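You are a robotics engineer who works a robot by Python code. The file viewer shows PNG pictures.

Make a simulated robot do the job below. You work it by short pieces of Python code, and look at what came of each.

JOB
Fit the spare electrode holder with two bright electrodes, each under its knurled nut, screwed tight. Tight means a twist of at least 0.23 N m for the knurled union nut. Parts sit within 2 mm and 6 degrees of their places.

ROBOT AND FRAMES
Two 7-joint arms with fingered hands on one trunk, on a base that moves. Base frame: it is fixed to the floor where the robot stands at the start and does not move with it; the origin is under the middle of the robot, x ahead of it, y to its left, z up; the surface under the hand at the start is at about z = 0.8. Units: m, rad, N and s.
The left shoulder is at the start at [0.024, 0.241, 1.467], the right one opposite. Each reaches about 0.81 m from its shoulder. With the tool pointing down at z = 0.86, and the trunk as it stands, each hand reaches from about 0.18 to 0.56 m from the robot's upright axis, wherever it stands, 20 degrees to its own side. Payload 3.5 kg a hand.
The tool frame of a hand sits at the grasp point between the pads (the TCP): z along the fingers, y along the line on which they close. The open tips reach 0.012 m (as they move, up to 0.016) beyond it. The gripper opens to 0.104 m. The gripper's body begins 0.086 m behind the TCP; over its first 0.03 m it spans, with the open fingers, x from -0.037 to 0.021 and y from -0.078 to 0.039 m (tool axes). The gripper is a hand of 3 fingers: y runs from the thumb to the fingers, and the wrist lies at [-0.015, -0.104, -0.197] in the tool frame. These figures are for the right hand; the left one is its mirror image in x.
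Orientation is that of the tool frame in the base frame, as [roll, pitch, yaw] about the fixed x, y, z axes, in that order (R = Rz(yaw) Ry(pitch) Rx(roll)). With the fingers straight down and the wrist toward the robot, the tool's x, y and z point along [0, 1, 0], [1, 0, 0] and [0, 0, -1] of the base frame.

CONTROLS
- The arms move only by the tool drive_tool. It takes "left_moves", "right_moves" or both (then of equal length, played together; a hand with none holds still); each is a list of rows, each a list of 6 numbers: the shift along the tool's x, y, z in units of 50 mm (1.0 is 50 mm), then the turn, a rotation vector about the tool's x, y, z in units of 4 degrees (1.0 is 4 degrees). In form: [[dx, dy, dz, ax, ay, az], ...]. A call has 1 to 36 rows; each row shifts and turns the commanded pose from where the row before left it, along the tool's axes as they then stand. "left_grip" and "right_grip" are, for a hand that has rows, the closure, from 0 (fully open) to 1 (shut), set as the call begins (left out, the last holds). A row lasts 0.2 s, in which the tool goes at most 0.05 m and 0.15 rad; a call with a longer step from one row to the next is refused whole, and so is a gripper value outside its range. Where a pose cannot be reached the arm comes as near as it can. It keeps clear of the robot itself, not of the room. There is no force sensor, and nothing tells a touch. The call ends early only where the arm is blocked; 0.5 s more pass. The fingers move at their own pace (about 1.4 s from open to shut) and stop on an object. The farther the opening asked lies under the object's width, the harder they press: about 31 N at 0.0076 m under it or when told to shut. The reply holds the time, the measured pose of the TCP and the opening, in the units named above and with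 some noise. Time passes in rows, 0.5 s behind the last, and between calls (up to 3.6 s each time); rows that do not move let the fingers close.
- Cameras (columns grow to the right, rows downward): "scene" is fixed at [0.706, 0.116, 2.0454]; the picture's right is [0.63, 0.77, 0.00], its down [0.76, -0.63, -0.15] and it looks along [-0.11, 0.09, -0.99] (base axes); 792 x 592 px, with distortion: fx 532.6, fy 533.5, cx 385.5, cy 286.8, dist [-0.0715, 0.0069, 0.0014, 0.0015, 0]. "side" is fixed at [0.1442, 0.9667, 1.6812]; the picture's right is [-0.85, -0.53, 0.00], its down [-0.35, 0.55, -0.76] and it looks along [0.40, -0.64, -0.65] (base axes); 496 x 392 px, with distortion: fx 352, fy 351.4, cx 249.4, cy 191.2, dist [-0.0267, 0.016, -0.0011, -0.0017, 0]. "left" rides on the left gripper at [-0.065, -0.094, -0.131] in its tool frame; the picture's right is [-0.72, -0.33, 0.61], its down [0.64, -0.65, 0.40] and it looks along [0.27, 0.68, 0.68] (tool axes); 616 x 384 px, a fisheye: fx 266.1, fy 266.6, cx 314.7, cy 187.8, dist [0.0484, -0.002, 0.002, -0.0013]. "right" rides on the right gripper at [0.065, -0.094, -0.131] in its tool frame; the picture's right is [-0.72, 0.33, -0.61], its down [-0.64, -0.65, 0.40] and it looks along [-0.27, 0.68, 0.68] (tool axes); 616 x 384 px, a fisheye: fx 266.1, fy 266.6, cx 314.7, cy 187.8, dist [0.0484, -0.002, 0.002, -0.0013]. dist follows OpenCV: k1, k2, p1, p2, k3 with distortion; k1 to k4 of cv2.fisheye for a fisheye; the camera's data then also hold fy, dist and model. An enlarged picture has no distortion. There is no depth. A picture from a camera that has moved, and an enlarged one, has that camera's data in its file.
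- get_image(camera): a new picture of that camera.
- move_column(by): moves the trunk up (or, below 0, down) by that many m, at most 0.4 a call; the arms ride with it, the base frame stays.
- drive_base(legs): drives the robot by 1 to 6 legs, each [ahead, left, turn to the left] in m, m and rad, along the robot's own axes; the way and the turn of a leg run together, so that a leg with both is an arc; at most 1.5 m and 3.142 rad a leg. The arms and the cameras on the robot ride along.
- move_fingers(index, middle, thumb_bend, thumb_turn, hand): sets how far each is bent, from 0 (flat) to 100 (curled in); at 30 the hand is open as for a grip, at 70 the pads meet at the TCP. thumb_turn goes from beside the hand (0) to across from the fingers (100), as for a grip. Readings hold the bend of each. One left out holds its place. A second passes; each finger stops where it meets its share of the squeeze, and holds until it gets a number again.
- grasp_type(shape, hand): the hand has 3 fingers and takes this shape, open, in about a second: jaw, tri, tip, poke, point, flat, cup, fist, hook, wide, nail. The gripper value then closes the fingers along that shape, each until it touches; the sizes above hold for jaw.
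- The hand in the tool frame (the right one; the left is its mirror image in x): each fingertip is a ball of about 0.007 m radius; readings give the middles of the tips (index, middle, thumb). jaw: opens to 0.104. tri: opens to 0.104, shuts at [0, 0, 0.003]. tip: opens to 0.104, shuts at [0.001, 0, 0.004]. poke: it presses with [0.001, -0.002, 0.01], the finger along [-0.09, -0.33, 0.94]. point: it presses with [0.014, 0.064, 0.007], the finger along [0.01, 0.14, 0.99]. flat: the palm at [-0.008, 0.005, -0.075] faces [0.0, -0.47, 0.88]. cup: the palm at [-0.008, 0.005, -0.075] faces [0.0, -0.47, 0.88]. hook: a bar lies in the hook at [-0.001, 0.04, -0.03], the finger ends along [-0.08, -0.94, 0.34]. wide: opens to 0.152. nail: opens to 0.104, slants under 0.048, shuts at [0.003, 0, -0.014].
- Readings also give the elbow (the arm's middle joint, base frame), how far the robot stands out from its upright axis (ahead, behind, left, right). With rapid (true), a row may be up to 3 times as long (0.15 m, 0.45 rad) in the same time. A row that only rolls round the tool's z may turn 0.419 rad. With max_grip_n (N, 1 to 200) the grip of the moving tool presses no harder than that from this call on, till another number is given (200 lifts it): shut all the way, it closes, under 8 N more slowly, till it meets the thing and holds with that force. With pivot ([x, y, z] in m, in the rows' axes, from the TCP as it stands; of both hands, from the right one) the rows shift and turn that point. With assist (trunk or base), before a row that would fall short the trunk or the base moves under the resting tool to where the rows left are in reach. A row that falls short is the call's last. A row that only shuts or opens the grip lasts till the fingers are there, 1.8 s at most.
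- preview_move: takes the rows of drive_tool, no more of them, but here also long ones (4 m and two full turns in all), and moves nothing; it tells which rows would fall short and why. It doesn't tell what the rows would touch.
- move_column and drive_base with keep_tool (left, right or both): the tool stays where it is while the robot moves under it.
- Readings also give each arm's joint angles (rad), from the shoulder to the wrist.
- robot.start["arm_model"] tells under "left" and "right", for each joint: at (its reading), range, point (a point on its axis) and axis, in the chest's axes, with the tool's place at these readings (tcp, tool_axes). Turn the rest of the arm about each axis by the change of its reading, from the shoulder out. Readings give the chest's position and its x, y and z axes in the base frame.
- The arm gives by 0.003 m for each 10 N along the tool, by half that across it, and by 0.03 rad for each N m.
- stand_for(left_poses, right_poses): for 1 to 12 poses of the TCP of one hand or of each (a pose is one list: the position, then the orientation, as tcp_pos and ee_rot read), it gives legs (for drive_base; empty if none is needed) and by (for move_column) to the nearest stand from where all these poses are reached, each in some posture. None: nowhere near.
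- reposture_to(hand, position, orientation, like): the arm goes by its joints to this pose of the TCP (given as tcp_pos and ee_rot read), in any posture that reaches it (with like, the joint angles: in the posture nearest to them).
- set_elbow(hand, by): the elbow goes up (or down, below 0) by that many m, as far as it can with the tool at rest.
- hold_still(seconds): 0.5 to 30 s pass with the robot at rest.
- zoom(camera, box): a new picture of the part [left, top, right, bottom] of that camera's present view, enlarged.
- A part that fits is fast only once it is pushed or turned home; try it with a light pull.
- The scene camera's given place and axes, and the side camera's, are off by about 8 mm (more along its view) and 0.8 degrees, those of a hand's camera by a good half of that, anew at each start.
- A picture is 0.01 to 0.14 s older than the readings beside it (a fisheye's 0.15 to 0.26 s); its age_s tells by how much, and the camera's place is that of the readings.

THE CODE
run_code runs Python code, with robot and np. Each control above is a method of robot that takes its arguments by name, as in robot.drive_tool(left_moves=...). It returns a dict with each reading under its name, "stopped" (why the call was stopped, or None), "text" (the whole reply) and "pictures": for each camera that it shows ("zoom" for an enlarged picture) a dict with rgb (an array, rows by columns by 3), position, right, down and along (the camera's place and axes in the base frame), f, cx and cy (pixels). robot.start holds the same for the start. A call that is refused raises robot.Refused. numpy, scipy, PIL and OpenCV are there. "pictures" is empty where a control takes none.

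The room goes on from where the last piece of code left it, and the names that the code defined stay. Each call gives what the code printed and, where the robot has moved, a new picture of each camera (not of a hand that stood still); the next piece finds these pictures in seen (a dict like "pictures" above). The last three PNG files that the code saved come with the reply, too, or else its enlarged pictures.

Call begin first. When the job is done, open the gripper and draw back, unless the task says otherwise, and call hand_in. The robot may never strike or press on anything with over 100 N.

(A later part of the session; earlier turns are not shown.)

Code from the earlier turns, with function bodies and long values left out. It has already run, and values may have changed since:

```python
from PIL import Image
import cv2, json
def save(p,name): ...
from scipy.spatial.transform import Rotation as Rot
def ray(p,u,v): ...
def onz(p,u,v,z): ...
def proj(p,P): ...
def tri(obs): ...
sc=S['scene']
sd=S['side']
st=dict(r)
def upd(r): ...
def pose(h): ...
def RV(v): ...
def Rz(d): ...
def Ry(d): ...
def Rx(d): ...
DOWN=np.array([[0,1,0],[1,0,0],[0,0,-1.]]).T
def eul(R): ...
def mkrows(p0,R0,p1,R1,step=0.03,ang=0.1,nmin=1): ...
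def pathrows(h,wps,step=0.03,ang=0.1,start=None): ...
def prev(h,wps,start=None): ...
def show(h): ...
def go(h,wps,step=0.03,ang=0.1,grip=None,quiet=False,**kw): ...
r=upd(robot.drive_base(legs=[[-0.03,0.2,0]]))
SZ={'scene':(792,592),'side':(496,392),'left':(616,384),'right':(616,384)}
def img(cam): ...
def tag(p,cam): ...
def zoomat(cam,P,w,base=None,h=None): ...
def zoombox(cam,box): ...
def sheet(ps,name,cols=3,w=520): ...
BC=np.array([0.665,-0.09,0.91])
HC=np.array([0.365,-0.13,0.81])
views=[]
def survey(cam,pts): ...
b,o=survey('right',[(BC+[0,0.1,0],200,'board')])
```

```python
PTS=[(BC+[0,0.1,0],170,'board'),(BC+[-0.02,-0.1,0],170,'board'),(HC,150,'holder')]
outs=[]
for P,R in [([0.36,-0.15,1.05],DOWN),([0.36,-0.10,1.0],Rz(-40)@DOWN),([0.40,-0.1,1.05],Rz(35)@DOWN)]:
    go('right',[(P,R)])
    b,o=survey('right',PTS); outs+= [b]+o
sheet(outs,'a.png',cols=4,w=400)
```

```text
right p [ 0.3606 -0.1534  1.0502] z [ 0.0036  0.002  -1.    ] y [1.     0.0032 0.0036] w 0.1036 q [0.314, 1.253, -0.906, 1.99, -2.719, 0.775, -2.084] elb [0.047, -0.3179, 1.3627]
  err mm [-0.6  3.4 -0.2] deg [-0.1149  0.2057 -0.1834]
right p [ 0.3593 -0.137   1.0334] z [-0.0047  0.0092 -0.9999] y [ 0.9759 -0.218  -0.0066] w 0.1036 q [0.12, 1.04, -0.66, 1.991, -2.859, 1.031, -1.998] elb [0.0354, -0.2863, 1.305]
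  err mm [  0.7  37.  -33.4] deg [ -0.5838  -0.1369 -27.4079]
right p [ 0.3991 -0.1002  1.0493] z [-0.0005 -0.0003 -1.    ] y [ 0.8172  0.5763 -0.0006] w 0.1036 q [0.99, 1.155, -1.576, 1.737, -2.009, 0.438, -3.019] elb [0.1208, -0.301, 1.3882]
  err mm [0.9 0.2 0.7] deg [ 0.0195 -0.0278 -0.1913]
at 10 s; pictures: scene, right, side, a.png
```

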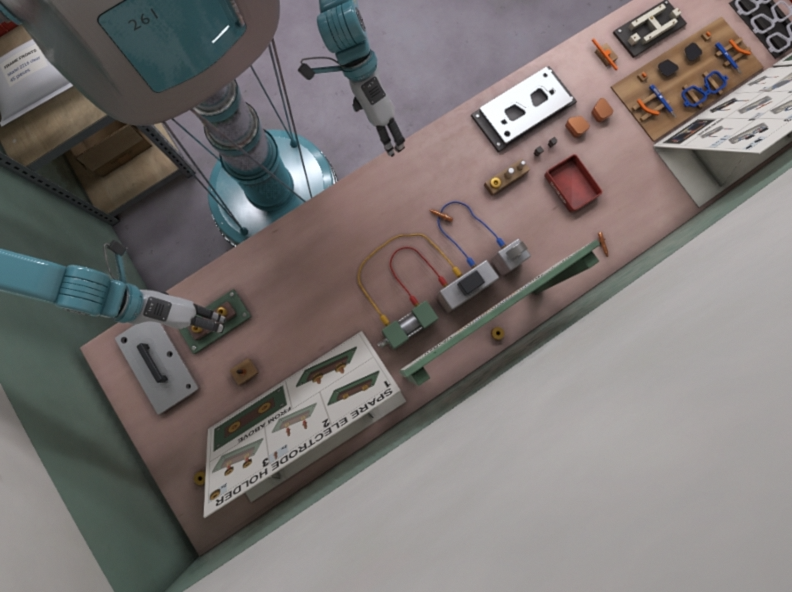

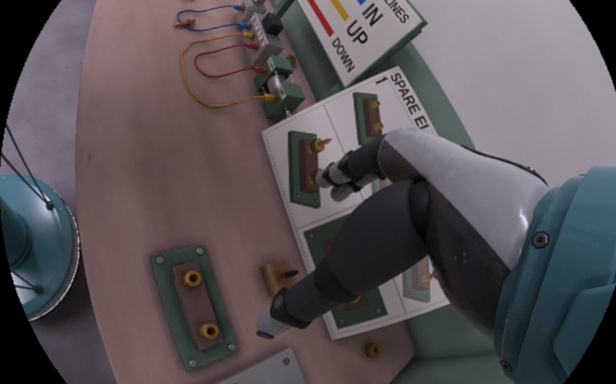

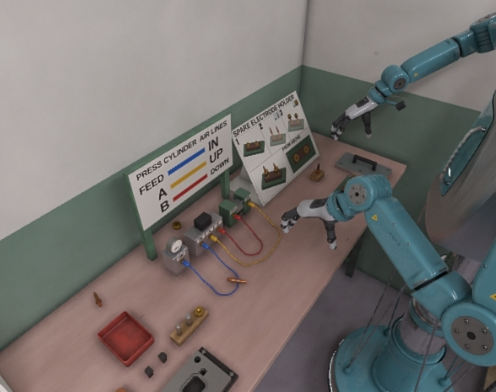

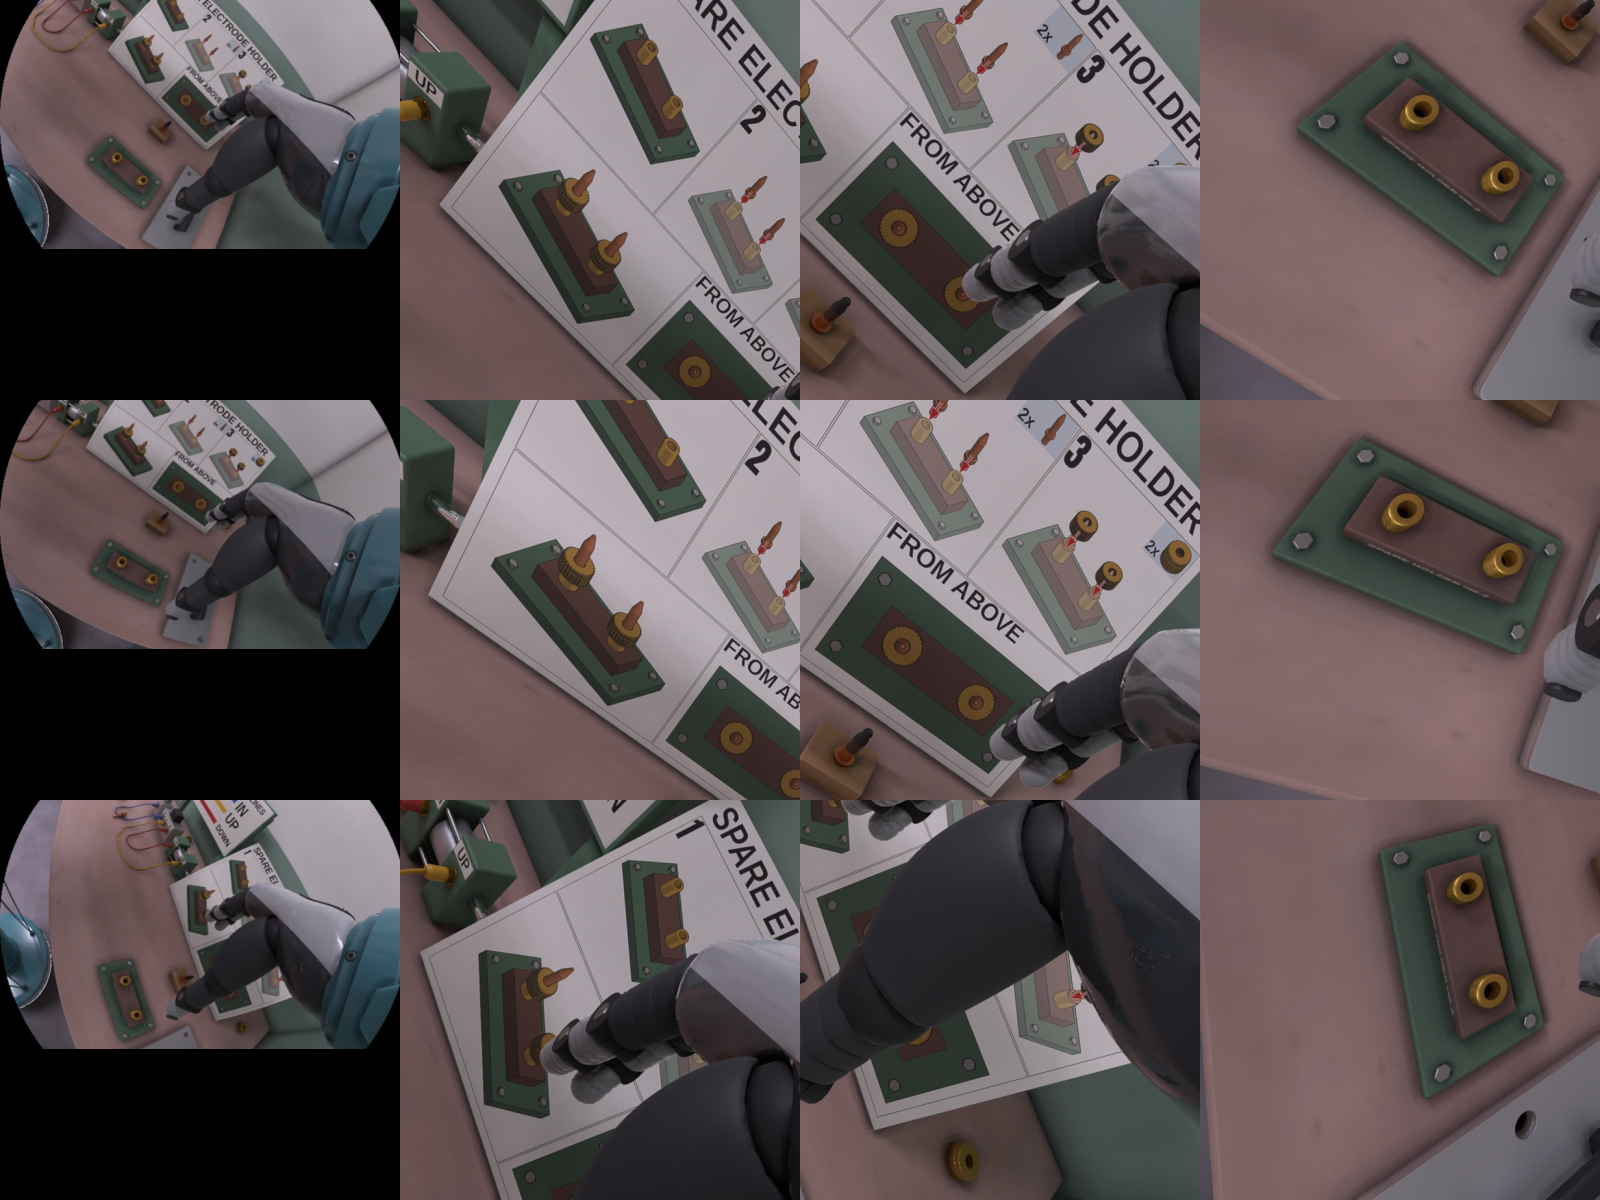

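```python
from scipy.optimize import least_squares
AM=robot.start['arm_model']
def fkc(h,q):
    m=AM[h]; R=np.eye(3); t=np.zeros(3); pts=[];axs=[]
    for i in range(7):
        a=np.array(m['axis'][i]); a=a/np.linalg.norm(a); c=np.array(m['point'][i])
        pts.append(R@c+t); axs.append(R@a)
        Q=RV(a*(q[i]-m['at'][i])); t=t+R@(c-Q@c); R=R@Q
    T=np.array(m['tool_axes']).T; U,_,Vt=np.linalg.svd(T)
    return R@np.array(m['tcp'])+t,R@(U@Vt),np.array(pts),np.array(axs)
def chest(): return np.array(st['chest position']),np.array(st['chest axes']).T
def fk(h,q,ch=None):
    c,C=ch or chest(); p,R,pts,axs=fkc(h,q); return C@p+c,C@R,pts@C.T+c,axs@C.T
for h in('left','right'):
    p,R,pts,axs=fk(h,st[h+'_joint angles']); P,Q=pose(h)
    print(h,(p-P)*1000,np.degrees(Rot.from_matrix(R@Q.T).as_rotvec()))
    print(((pts-P)@Q)); print(axs@Q)
def ik(h,P,R,q0,ch=None,w=0.002,margin=0.05):
    rg=np.array(AM[h]['range']); lo=rg[:,0]+margin; hi=rg[:,1]-margin
    q0=np.clip(q0,lo+1e-3,hi-1e-3)
    def f(q):
        p,Q,_,_=fk(h,q,ch)
        return np.r_[p-P,0.2*Rot.from_matrix(Q@R.T).as_rotvec(),w*(q-q0)]
    s=least_squares(f,q0,bounds=(lo,hi),max_nfev=60)
    return s.x,float(np.linalg.norm(s.fun[:6]))
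ql=np.array(st['left_joint angles'])
for q0 in ([-.113,.394,-.354,2.2,0,-1.35,.52],[-.113,.394,-.354,2.2,0,-1.35,-.52],[-.113,.394,.354,2.2,0,-1.35,-.52]):
    print(ik('right',np.array([0.35,-0.05,1.08]),DOWN,np.array(q0)))
```

```text
left [-0.3963 -0.6206 -0.0097] [-0.0606  0.004   0.0458]
[[-0.0275 -0.3341 -0.4139]
 [ 0.0395 -0.3341 -0.4139]
 [ 0.0743 -0.3446 -0.331 ]
 [ 0.146  -0.3427 -0.1304]
 [ 0.1064 -0.258  -0.1344]
 [ 0.0146 -0.1048 -0.1972]
 [ 0.0146 -0.0718 -0.1533]]
[[-1.      0.0002  0.    ]
 [ 0.0002  0.9922  0.1249]
 [-0.3839  0.1154 -0.9162]
 [-0.8656 -0.3905  0.3134]
 [ 0.4852 -0.809   0.3319]
 [-0.8674 -0.3976  0.2991]
 [ 0.0004 -0.6018 -0.7987]]
right [-0.269  -0.0557  0.5815] [ 0.0498 -0.0654  0.0198]
[[ 0.3394 -0.2574 -0.4197]
 [ 0.2846 -0.296  -0.4196]
 [ 0.1994 -0.3188 -0.3993]
 [-0.0023 -0.3474 -0.337 ]
 [-0.0249 -0.2719 -0.2864]
 [-0.015  -0.105  -0.1977]
 [-0.015  -0.0717 -0.1538]]
[[-0.818  -0.5752  0.0003]
 [ 0.3202 -0.4549  0.831 ]
 [-0.9413 -0.2515  0.2251]
 [-0.3208  0.4593 -0.8284]
 [ 0.0521  0.8818  0.4688]
 [ 0.9925 -0.0979  0.0737]
 [ 0.0002  0.603   0.7978]]
(array([-0.0669,  0.5002, -0.2165,  2.1881,  0.215 , -1.3612,  0.458 ]), 1.1413903103216973e-05)
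(array([-0.102 ,  0.0687,  0.0591,  2.1882,  0.0905, -1.433 , -0.0072]), 1.0803645961456394e-05)
(array([-0.084 , -0.0961,  0.1595,  2.1882,  0.0365, -1.4443, -0.1858]), 1.1434418298037305e-05)
at 10 s; pictures: none, as the robot has not moved
```

```python
def go(h,wps,step=0.03,ang=0.1,grip=None,quiet=False,start=None,**kw):
    rows=pathrows(h,wps,step,ang,start); ok=True
    for i in range(0,len(rows),36):
        a={h+'_moves':rows[i:i+36]}
        if grip is not None: a[h+'_grip']=grip
        a.update(kw)
        r=upd(robot.drive_tool(**a))
        extra=[l for l in r['text'].split('\n') if l.split(':')[0] not in r]
        if extra: print('NOTE:',extra)
        if r.get('stopped') or any('short' in l for l in extra): ok=False; break
    p,R=pose(h); q,Q=wps[-1]
    e=np.array(q)-p
    if not quiet:
        show(h); print('  err mm',e*1000,'deg',np.degrees(Rot.from_matrix(Q@R.T).as_rotvec()) if Q is not None else None)
    return ok
go('right',[([0.36,0.0,1.17],Rz(15)@DOWN)])
qa=np.array(st['right_joint angles'])
qb,e=ik('right',np.array([0.36,0.0,1.17]),DOWN,np.array([-0.0669,0.5002,-0.2165,2.1881,0.215,-1.3612,0.458])); print(qb,e)
for s in np.linspace(0,1,9):
    p,R,pts,_=fk('right',qa+(qb-qa)*s); print(p,pts[3],pts[5])
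```

```text
right p [0.3608 0.0011 1.171 ] z [ 0.0035 -0.0032 -1.    ] y [0.9661 0.2583 0.0026] w 0.1036 q [1.047, 1.079, -1.368, 2.313, -2.499, 1.187, -2.066] elb [0.142, -0.2897, 1.387]
  err mm [-0.8 -1.1 -1. ] deg [0.183  0.2027 0.0338]
[ 0.2014  0.3879 -0.3184  2.3364  0.1895 -1.772   0.5022] 1.9911881715864098e-05
[0.3616 0.0016 1.1723] [ 0.1419 -0.2911  1.3887] [ 0.2637 -0.0398  1.3692]
[0.3101 0.1412 1.2244] [ 0.1511 -0.2762  1.3644] [ 0.2634 -0.02    1.3724]
[0.2834 0.2161 1.3433] [ 0.1553 -0.2601  1.3384] [ 0.2623 -0.0042  1.376 ]
[0.3099 0.2073 1.4662] [ 0.1543 -0.2427  1.3116] [0.2611 0.0068 1.3796]
[0.3799 0.136  1.5257] [ 0.148  -0.2244  1.285 ] [0.2602 0.0127 1.3824]
[0.4524 0.0494 1.4913] [ 0.1366 -0.2053  1.2593] [0.2597 0.0132 1.3835]
[ 0.4823 -0.0088  1.3847] [ 0.1204 -0.1855  1.2355] [0.2593 0.0085 1.3819]
[ 0.4482 -0.021   1.2602] [ 0.0999 -0.1652  1.2144] [ 0.2583 -0.0012  1.3767]
[ 0.36 -0.    1.17] [ 0.0754 -0.1443  1.1966] [ 0.2556 -0.0151  1.3673]
at 12 s; pictures: scene, right, side
```

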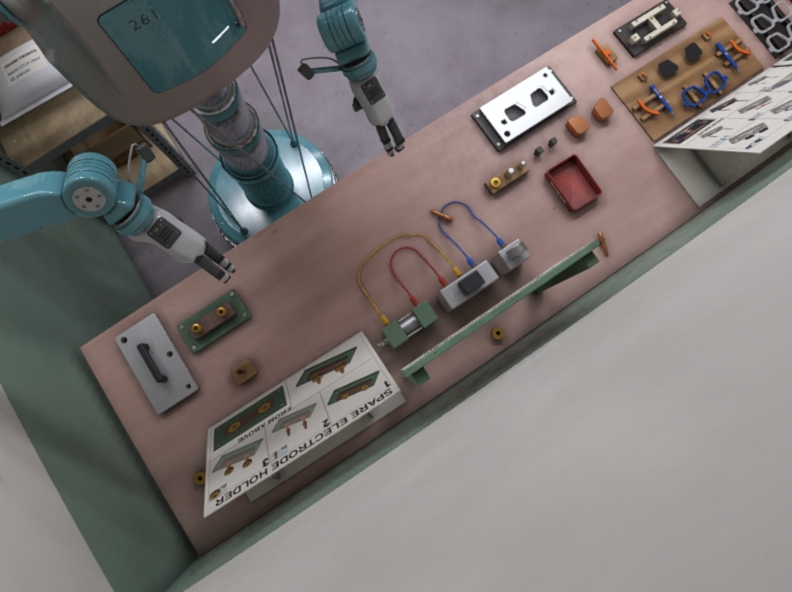

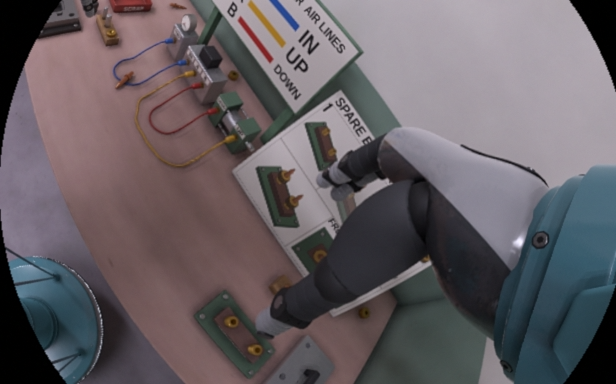

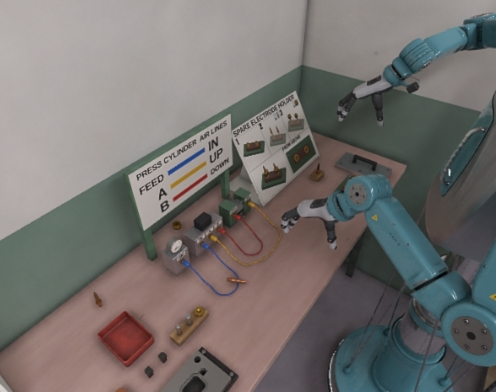

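```python
survey('right',PTS)
try:
    r=upd(robot.reposture_to(hand='right',position=[0.36,0.0,1.17],orientation=eul(DOWN),like=[float(a) for a in qb])); show('right')
except robot.Refused as e: print('refused',e)
```

```text
right p [0.3598 0.0015 1.1708] z [ 0.0006  0.005  -1.    ] y [ 1.     -0.0008  0.0006] w 0.104 q [0.201, 0.386, -0.314, 2.339, 0.192, -1.773, 0.503] elb [0.0768, -0.1473, 1.1961]
at 16 s; pictures: scene, right, side, 054_zoom.png, 055_zoom.png, 056_zoom.png
```

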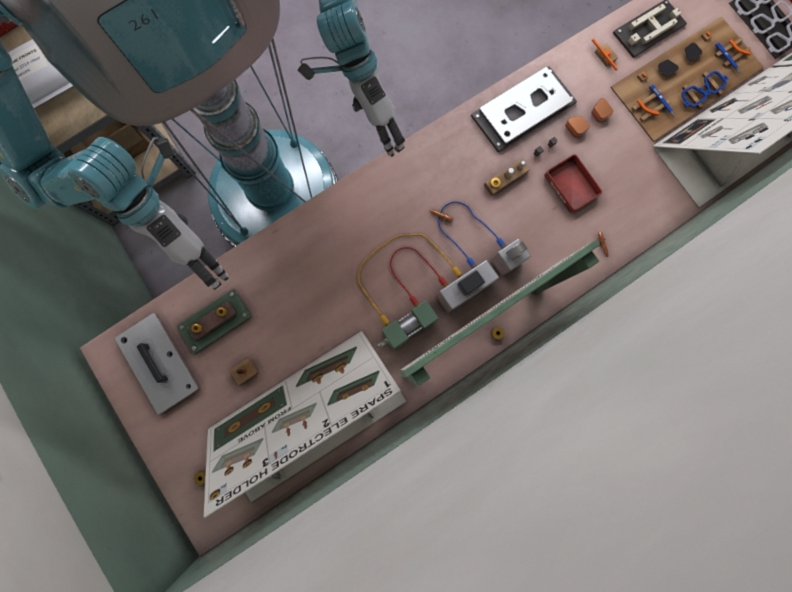

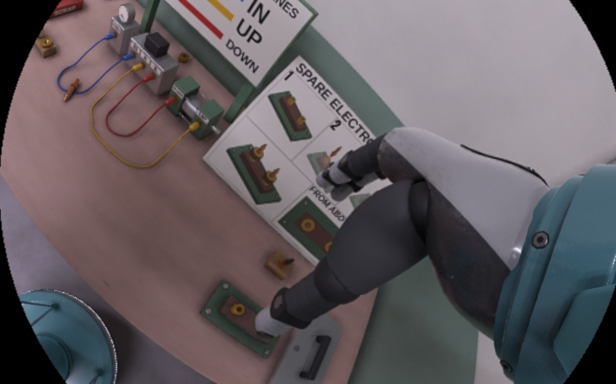

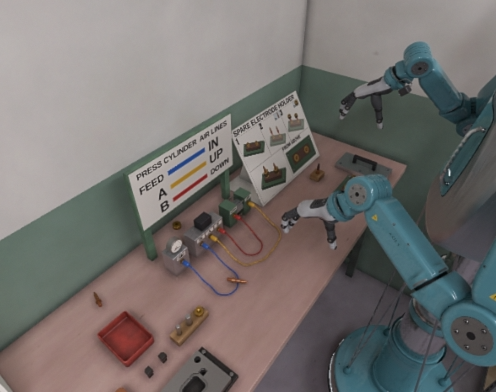

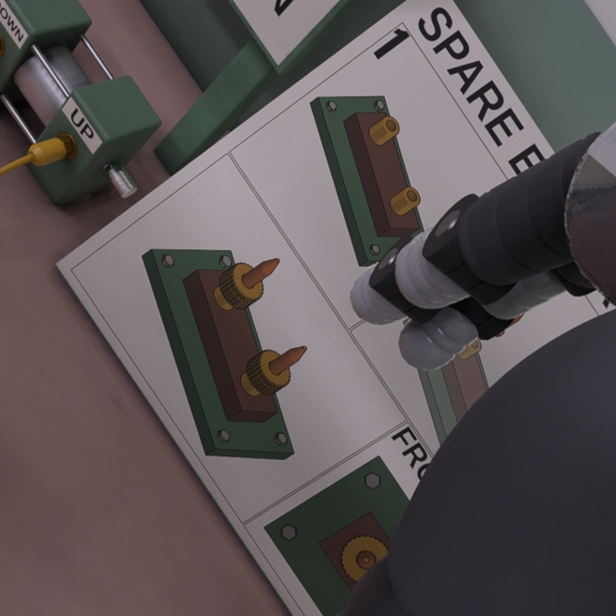

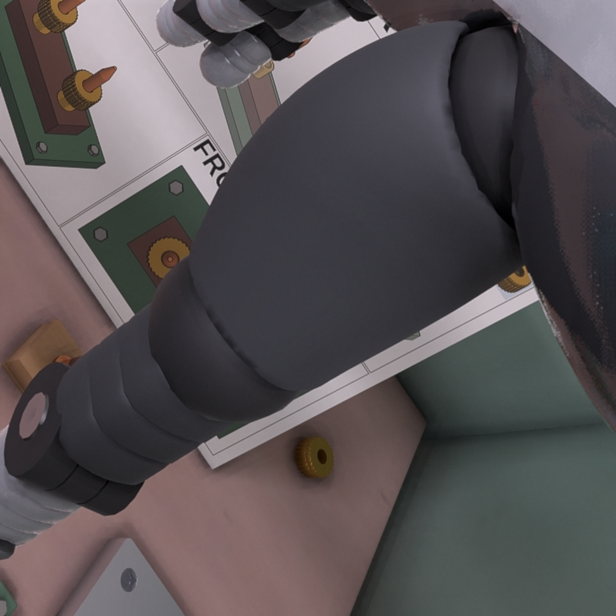

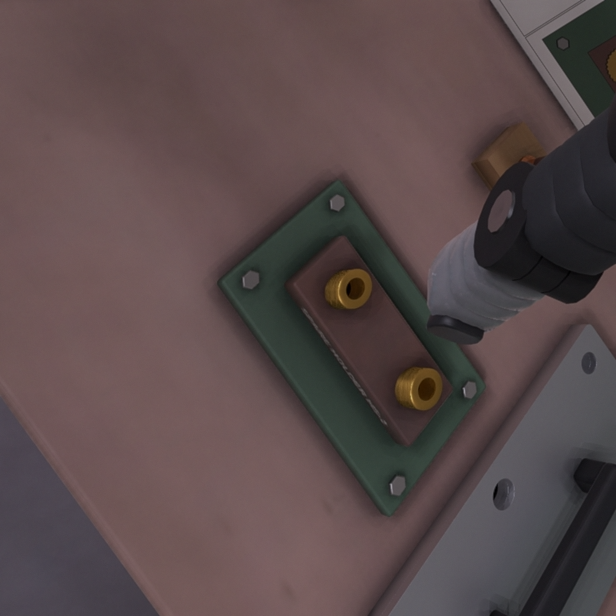

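```python
def reach(h,wps):
    rows=pathrows(h,wps,0.05,0.15)
    if len(rows)>36: rows=pathrows(h,wps,0.1,0.3)
    t=robot.preview_move(**{h+'_moves':rows})['text']
    ok=t.startswith('every row')
    if not ok: print(t.split('\n')[0])
    return ok
def safego(h,wps,**kw):
    return reach(h,wps) and go(h,wps,**kw)
outs=[]
for P,R in [([0.40,-0.08,1.02],Rz(-35)@DOWN),([0.42,-0.05,1.0],Rz(-25)@Rx(45)@DOWN),([0.45,0.0,1.0],Rz(-40)@Rx(80)@DOWN),([0.38,-0.12,0.98],Rz(-10)@Ry(-25)@DOWN)]:
    if safego('right',[(P,R)]):
        b,o=survey('right',PTS); outs+= [b]+o
sheet(outs,'a.png',cols=4,w=400)
```

```text
right p [ 0.3995 -0.0816  1.0206] z [-0.0005  0.0003 -1.    ] y [ 0.8169 -0.5768 -0.0006] w 0.104 q [0.066, 0.258, -0.237, 1.833, -0.232, -1.408, 0.892] elb [0.0406, -0.1062, 1.1754]
  err mm [ 0.5  1.6 -0.6] deg [-0.0195 -0.0278  0.2252]
right p [ 0.4199 -0.0499  0.9975] z [ 0.2969  0.6391 -0.7095] y [ 0.908  -0.419   0.0025] w 0.104 q [-0.101, 0.49, -0.173, 1.602, 0.744, -0.457, 0.691] elb [-0.0057, -0.1726, 1.1999]
  err mm [ 0.1 -0.1  2.5] deg [ 0.2379  0.0506 -0.2292]
right p [ 0.4489 -0.0007  1.0007] z [ 0.6319  0.7557 -0.1719] y [ 0.7672 -0.6414  0.0003] w 0.104 q [0.117, 0.508, -0.757, 1.176, 1.047, 0.52, 1.051] elb [0.0424, -0.1662, 1.2001]
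  err mm [ 1.1  0.7 -0.7] deg [-0.0662  0.0759 -0.1012]
right p [ 0.3819 -0.1211  0.9795] z [ 0.4139 -0.0773 -0.907 ] y [ 0.8937 -0.1548  0.421 ] w 0.104 q [-0.276, -0.005, 0.222, 1.756, 0.154, -0.396, -0.115] elb [-0.064, -0.0434, 1.169]
  err mm [-1.9  1.1  0.5] deg [ 0.2649 -0.1478 -0.042 ]
at 26 s; pictures: scene, right, side, a.png
```

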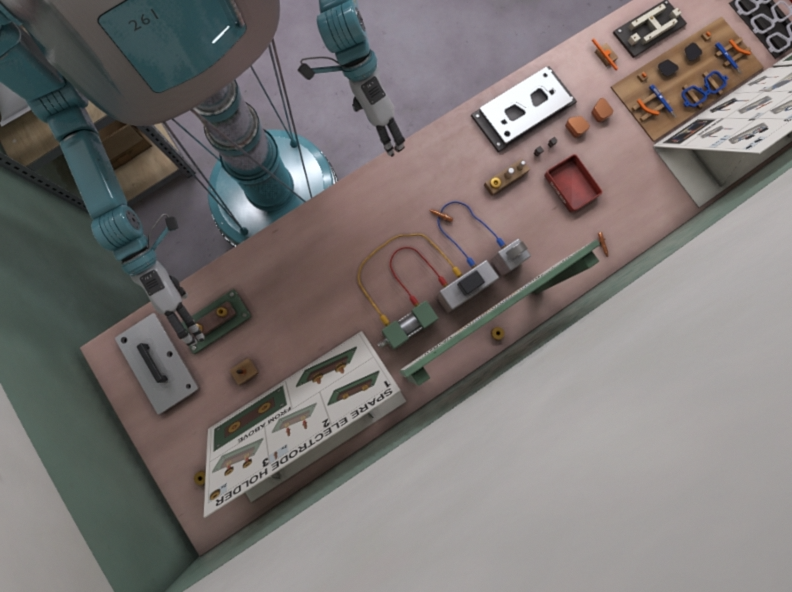

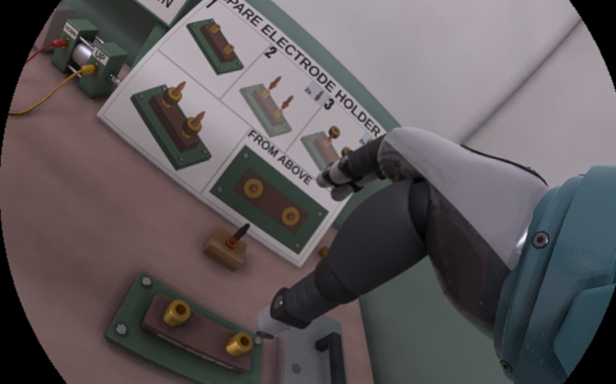

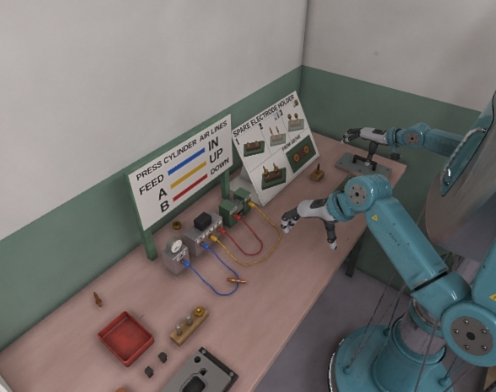

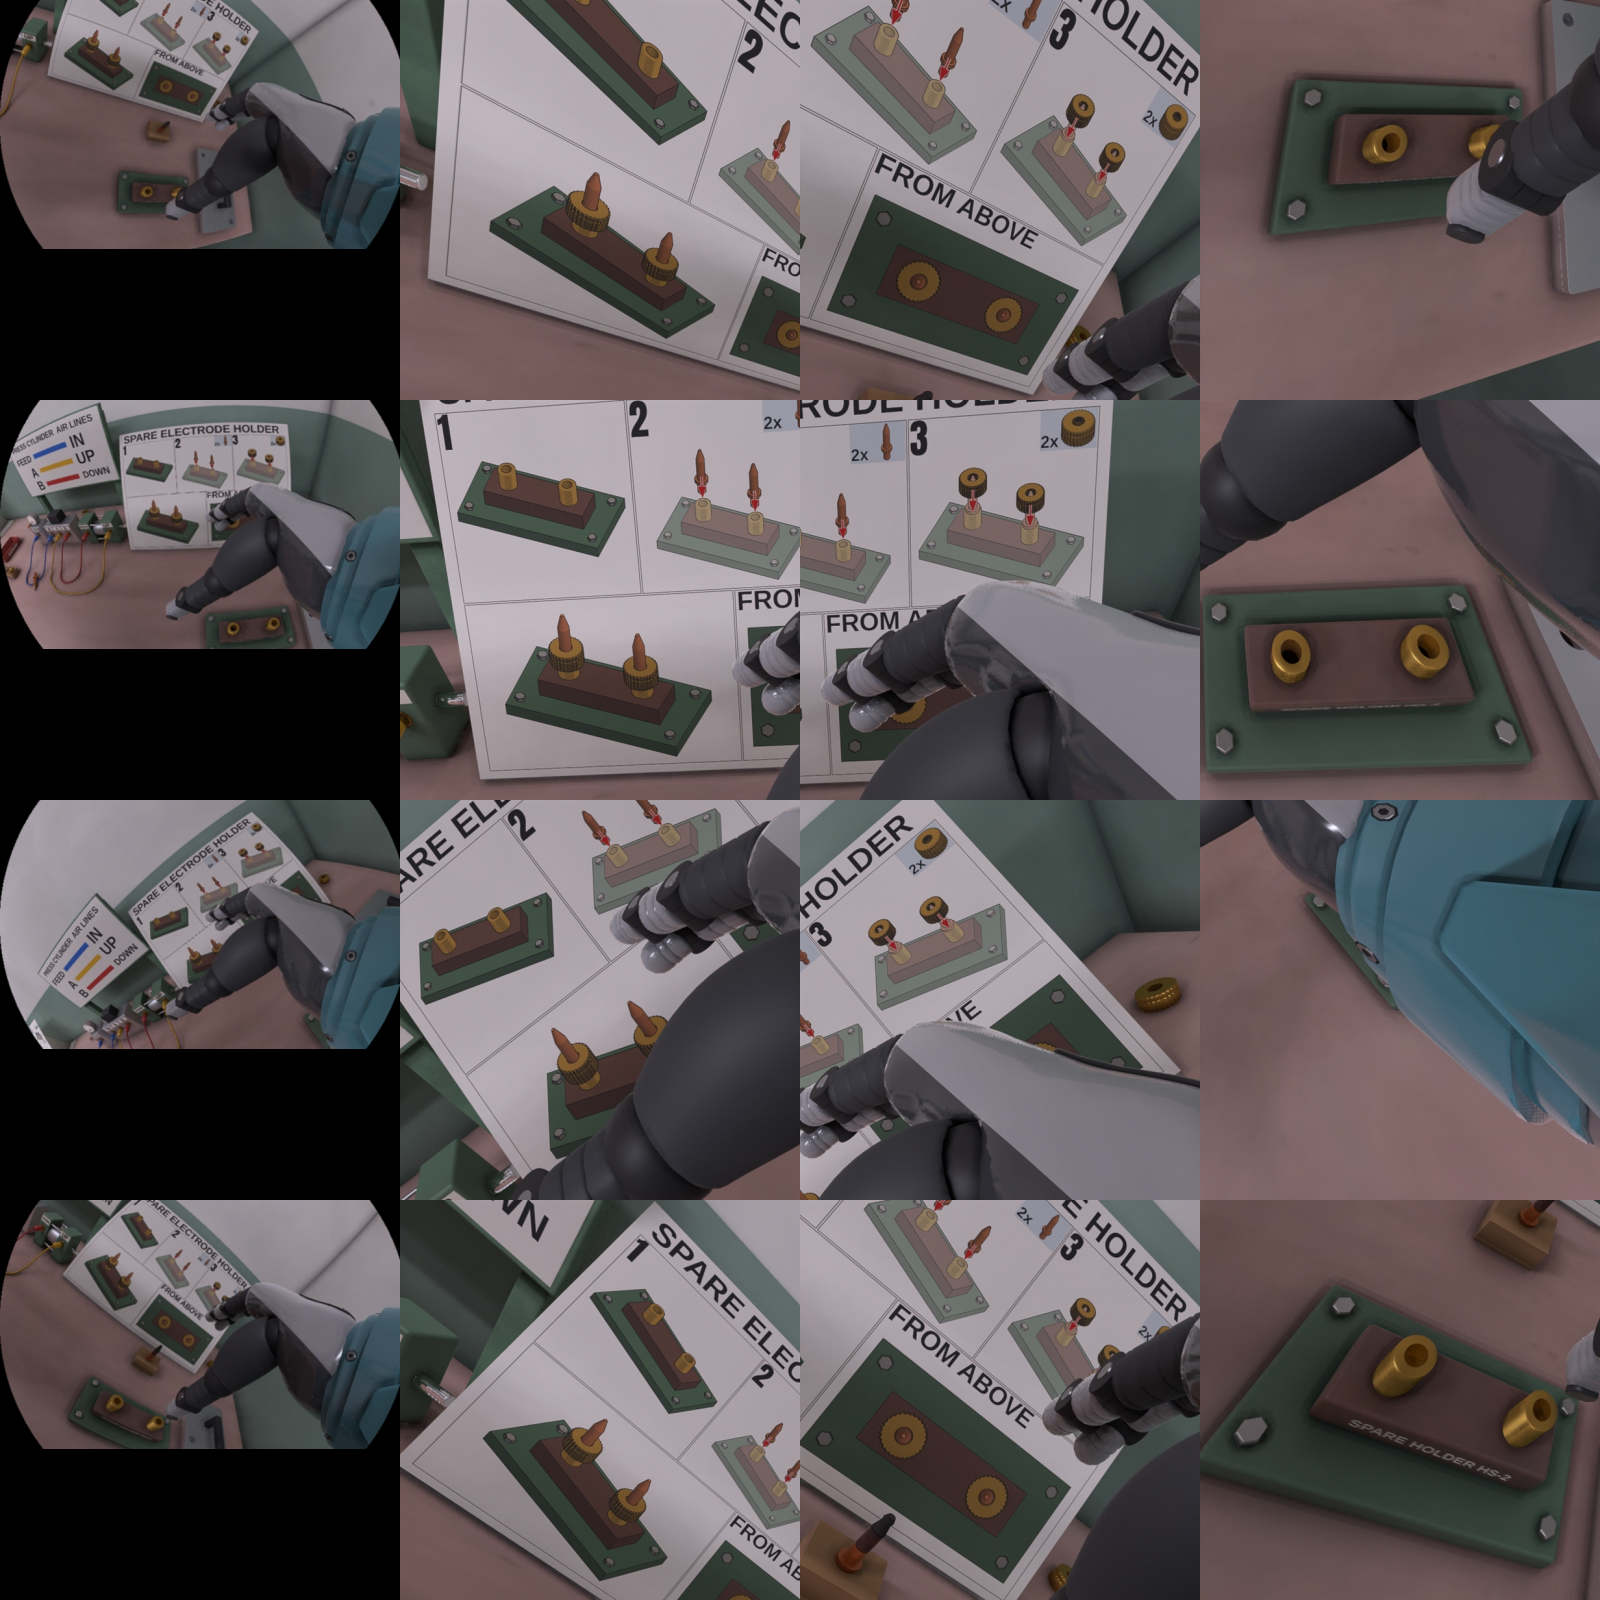

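```python
safego('right',[([0.27,-0.17,1.12],Rz(-20)@DOWN)])
SC=np.array([0.75,0.34,1.02])
PTL=PTS+[(SC,200,'sign'),(np.array([0.78,0.37,0.82]),150,'nut1')]
outs=[]
b,o=survey('left',PTL); outs+=[b]+o
for P,R in [([0.42,0.30,1.0],Rz(-10)@DOWN),([0.42,0.15,1.02],Rz(-40)@DOWN),([0.45,0.12,1.0],Rz(-10)@Rx(-45)@DOWN),([0.45,0.1,1.0],Rz(15)@Rx(-80)@DOWN),([0.48,0.35,0.95],Rz(25)@Rx(-70)@DOWN)]:
    if safego('left',[(P,R)]):
        b,o=survey('left',PTL); outs+= [b]+o
sheet(outs,'a.png',cols=6,w=300)
```

```text
right p [ 0.2673 -0.1679  1.1232] z [ 0.0002  0.0052 -1.    ] y [ 0.9391 -0.3436 -0.0016] w 0.104 q [-0.379, 0.342, 0.354, 2.45, 0.278, -1.508, 0.353] elb [-0.0852, -0.1479, 1.1958]
  err mm [ 2.7 -2.1 -3.2] deg [-0.3004  0.0125  0.0989]
left p [0.4183 0.3004 0.9977] z [ 0.0006 -0.0001 -1.    ] y [ 0.9851 -0.1719  0.0006] w 0.1037 q [0.243, 0.202, -0.611, 1.642, 0.01, -1.136, 0.49] elb [0.0867, 0.4865, 1.1824]
  err mm [ 1.7 -0.4  2.3] deg [ 0.0059  0.0334 -0.0995]
left p [0.4206 0.1492 1.0246] z [-0.0001 -0.0026 -1.    ] y [ 0.7656 -0.6433  0.0016] w 0.1037 q [0.543, 0.052, -0.916, 1.388, 0.321, -1.047, 0.215] elb [0.1637, 0.4395, 1.2176]
  err mm [-0.6  0.8 -4.6] deg [ 0.1464 -0.0038  0.038 ]
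left p [0.4518 0.1214 0.9978] z [-0.1244 -0.6958 -0.7074] y [ 0.9843 -0.1764  0.0004] w 0.1037 q [0.438, -0.031, -0.606, 1.012, 0.874, -0.557, 0.215] elb [0.1409, 0.4171, 1.2057]
  err mm [-1.8 -1.4  2.2] deg [-0.0183  0.0276  0.163 ]
left p [0.4502 0.0994 0.9994] z [ 0.2533 -0.9511 -0.1768] y [ 0.9662  0.258  -0.0033] w 0.1038 q [0.574, -0.031, -1.461, 0.609, 1.185, 0.593, 1.143] elb [0.1582, 0.407, 1.216]
  err mm [-0.2  0.6  0.6] deg [-0.1303 -0.2299  0.0516]
left p [0.4798 0.3512 0.9489] z [ 0.4003 -0.8521 -0.3371] y [0.9054 0.4245 0.0022] w 0.1038 q [0.565, 0.414, -1.473, 0.733, 1.155, 0.611, 1.3] elb [0.1455, 0.5402, 1.225]
  err mm [ 0.2 -1.2  1.1] deg [ 0.2199  0.2434 -0.1187]
at 38 s; pictures: scene, right, left, side, a.png
```

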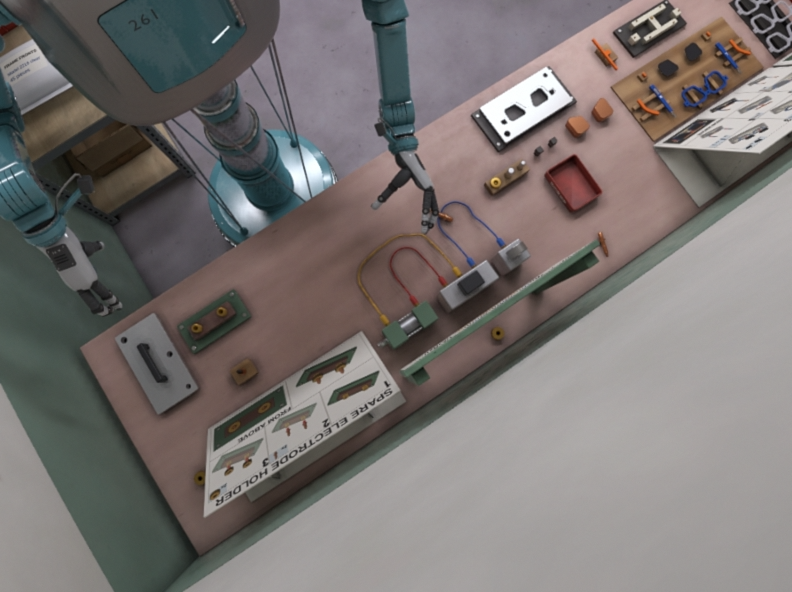

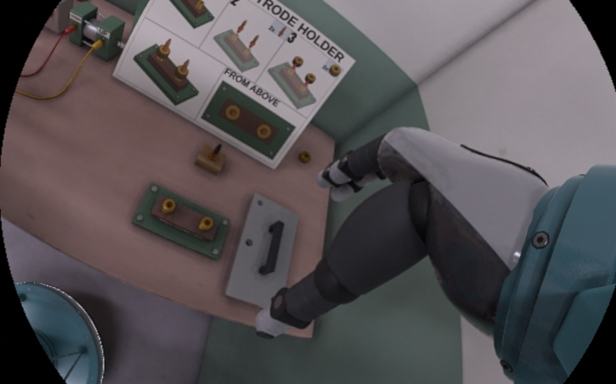

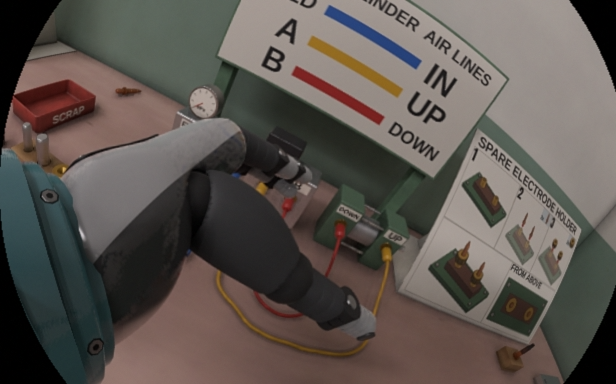

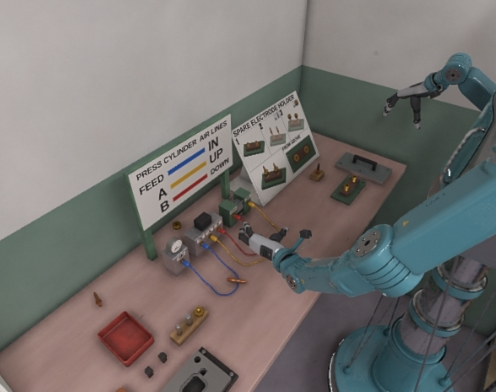

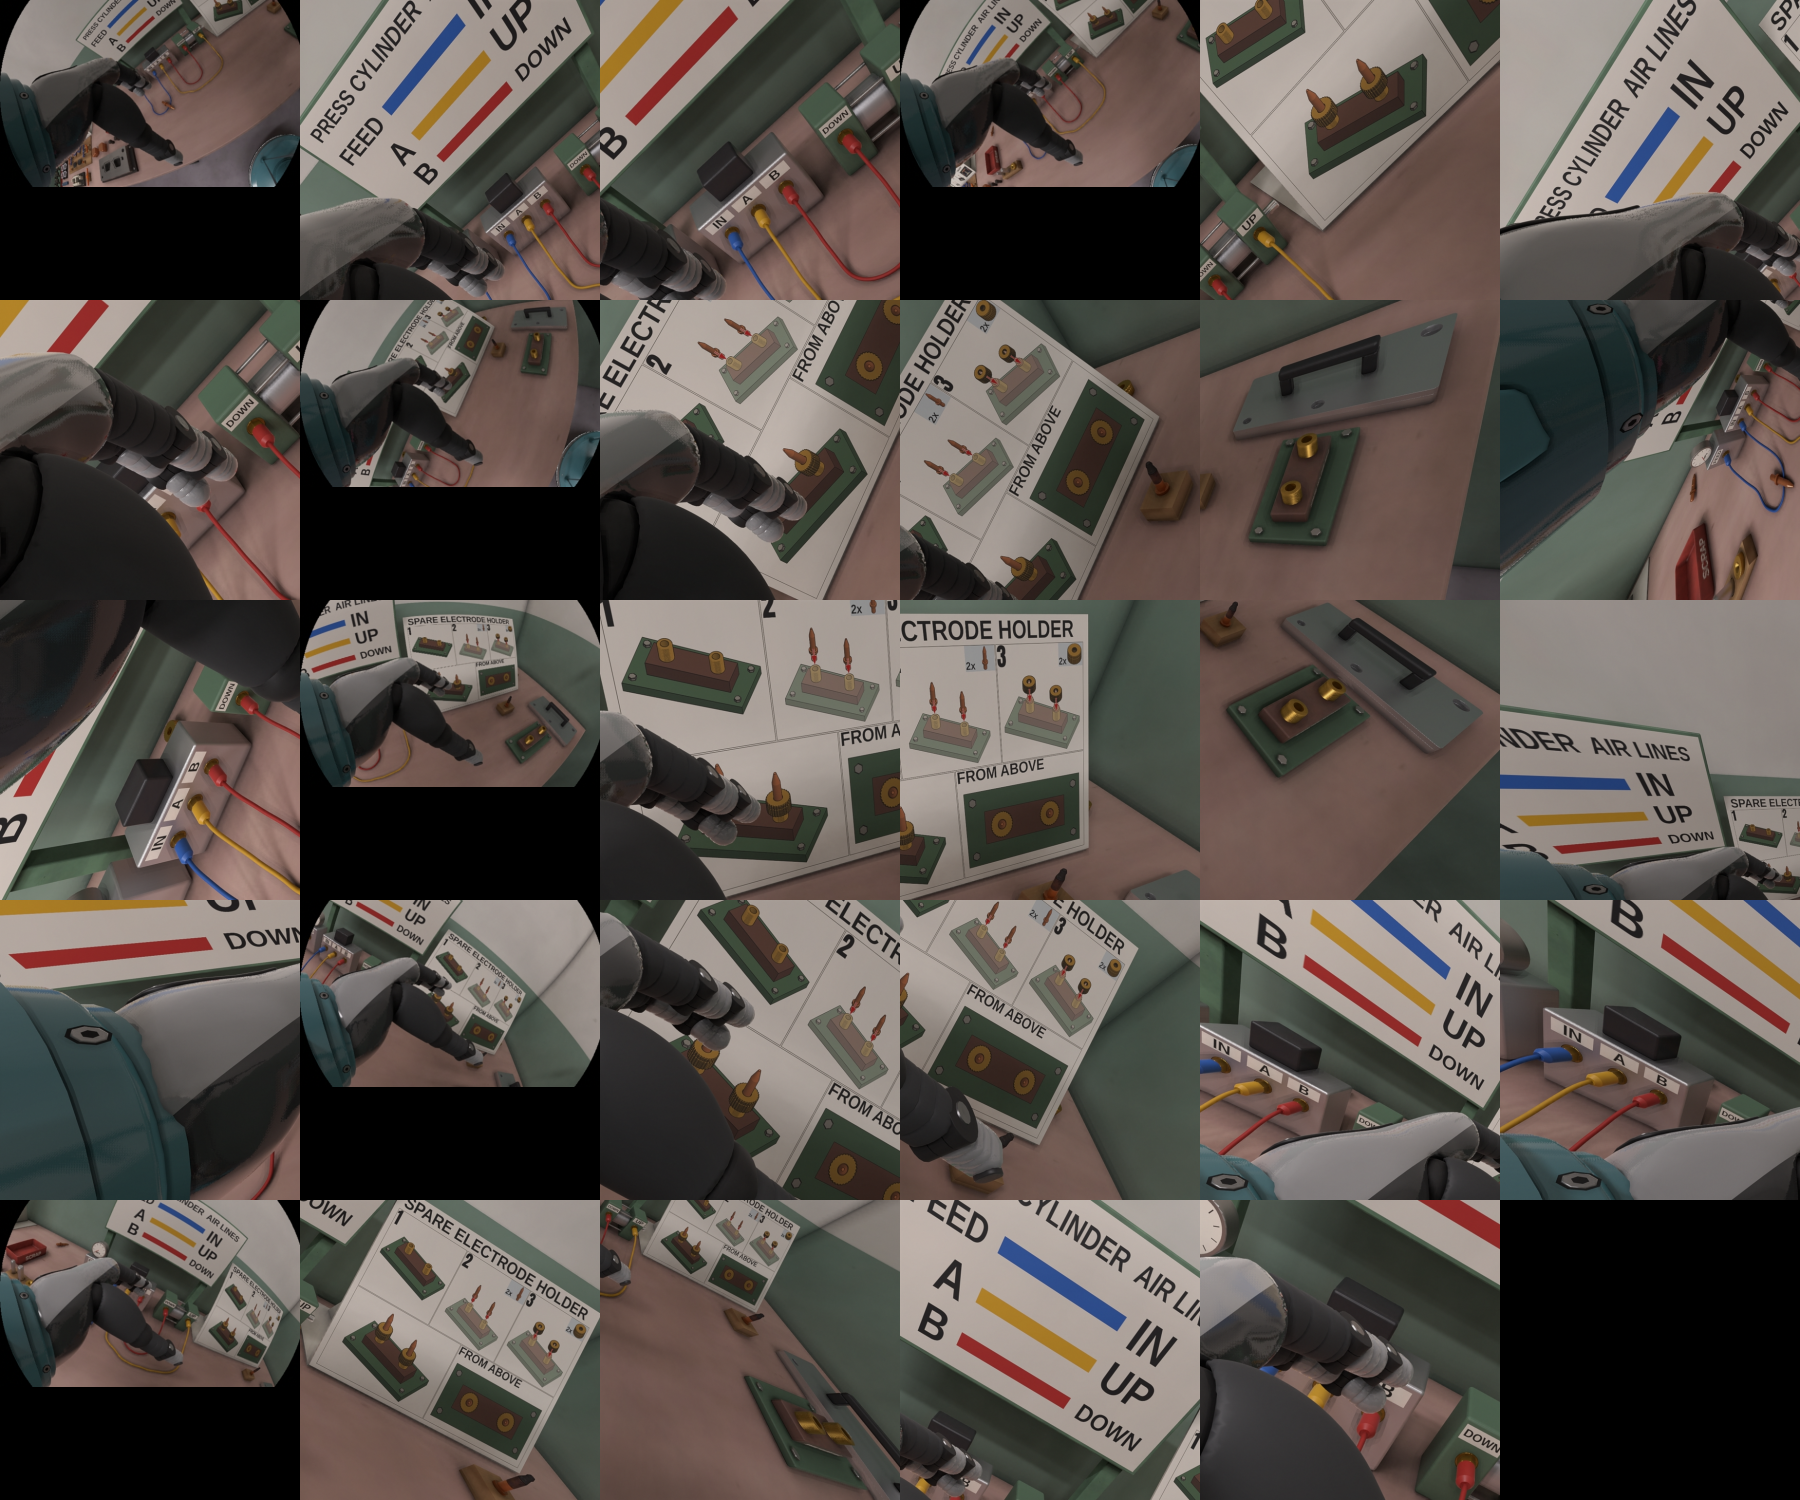

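```python
safego('left',[([0.36,0.45,1.08],Rz(10)@DOWN)])
for cam,box,kind in [('scene',[280,320,420,440],'board'),('scene',[190,390,340,520],'board'),('side',[225,85,325,210],'board'),('side',[120,105,245,235],'sign'),('scene',[170,275,270,375],'holder'),('side',[300,140,400,220],'holder')]:
    z=zoombox(cam,box); z['kind']=kind; views.append(z)
def projN(p,P):
    q=P-p['position']; Z=q@p['along']
    return np.stack([p['cx']+p['f']*(q@p['right'])/Z,p['cy']+p['f']*(q@p['down'])/Z],-1),Z
def rectify(p,O,U,V,W,H,res):
    a,b=np.meshgrid(np.arange(int(W/res))*res,np.arange(int(H/res))*res)
    P=O+a[...,None]*U+b[...,None]*V
    uv,Z=projN(p,P); uv[Z<0.01]=-10
    return cv2.remap(p['rgb'],uv[...,0].astype(np.float32),uv[...,1].astype(np.float32),cv2.INTER_CUBIC)
TL=np.array([0.7768,0.0969,1.0366]);TR=np.array([0.7128,-0.3133,1.042]);BL=np.array([0.6103,0.1253,0.7813])
U=np.array([-0.123,-0.992,0]); V=BL-TL; V-=U*(V@U); V/=np.linalg.norm(V)
PL={'board':(TL-0.03*U-0.03*V+[-0.01,0,0.01],U,V,0.48,0.36),'sign':(np.array([0.7782,0.5401,1.14])-0.03*U+[0,0,0.03],U,np.array([0,0,-1.]),0.47,0.3)}
res=0.0005
rec={}
for i,p in enumerate(views):
    k='sign' if p['kind']=='nut1' else p['kind']
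    if k in PL: rec[i]=(k,rectify(p,*PL[k],res))
print(len(rec))
sheet([v[1] for v in rec.values()],'a.png',cols=8,w=230)
```

```text
left p [0.3574 0.4485 1.0811] z [ 0.0006  0.0001 -1.    ] y [0.9847 0.1743 0.0006] w 0.1038 q [0.009, 0.492, -0.328, 2.178, 0.08, -1.464, 0.686] elb [0.0204, 0.5775, 1.1979]
  err mm [ 2.6  1.5 -1.1] deg [-0.0059  0.0334 -0.0384]
42
at 42 s; pictures: scene, left, side, a.png
```

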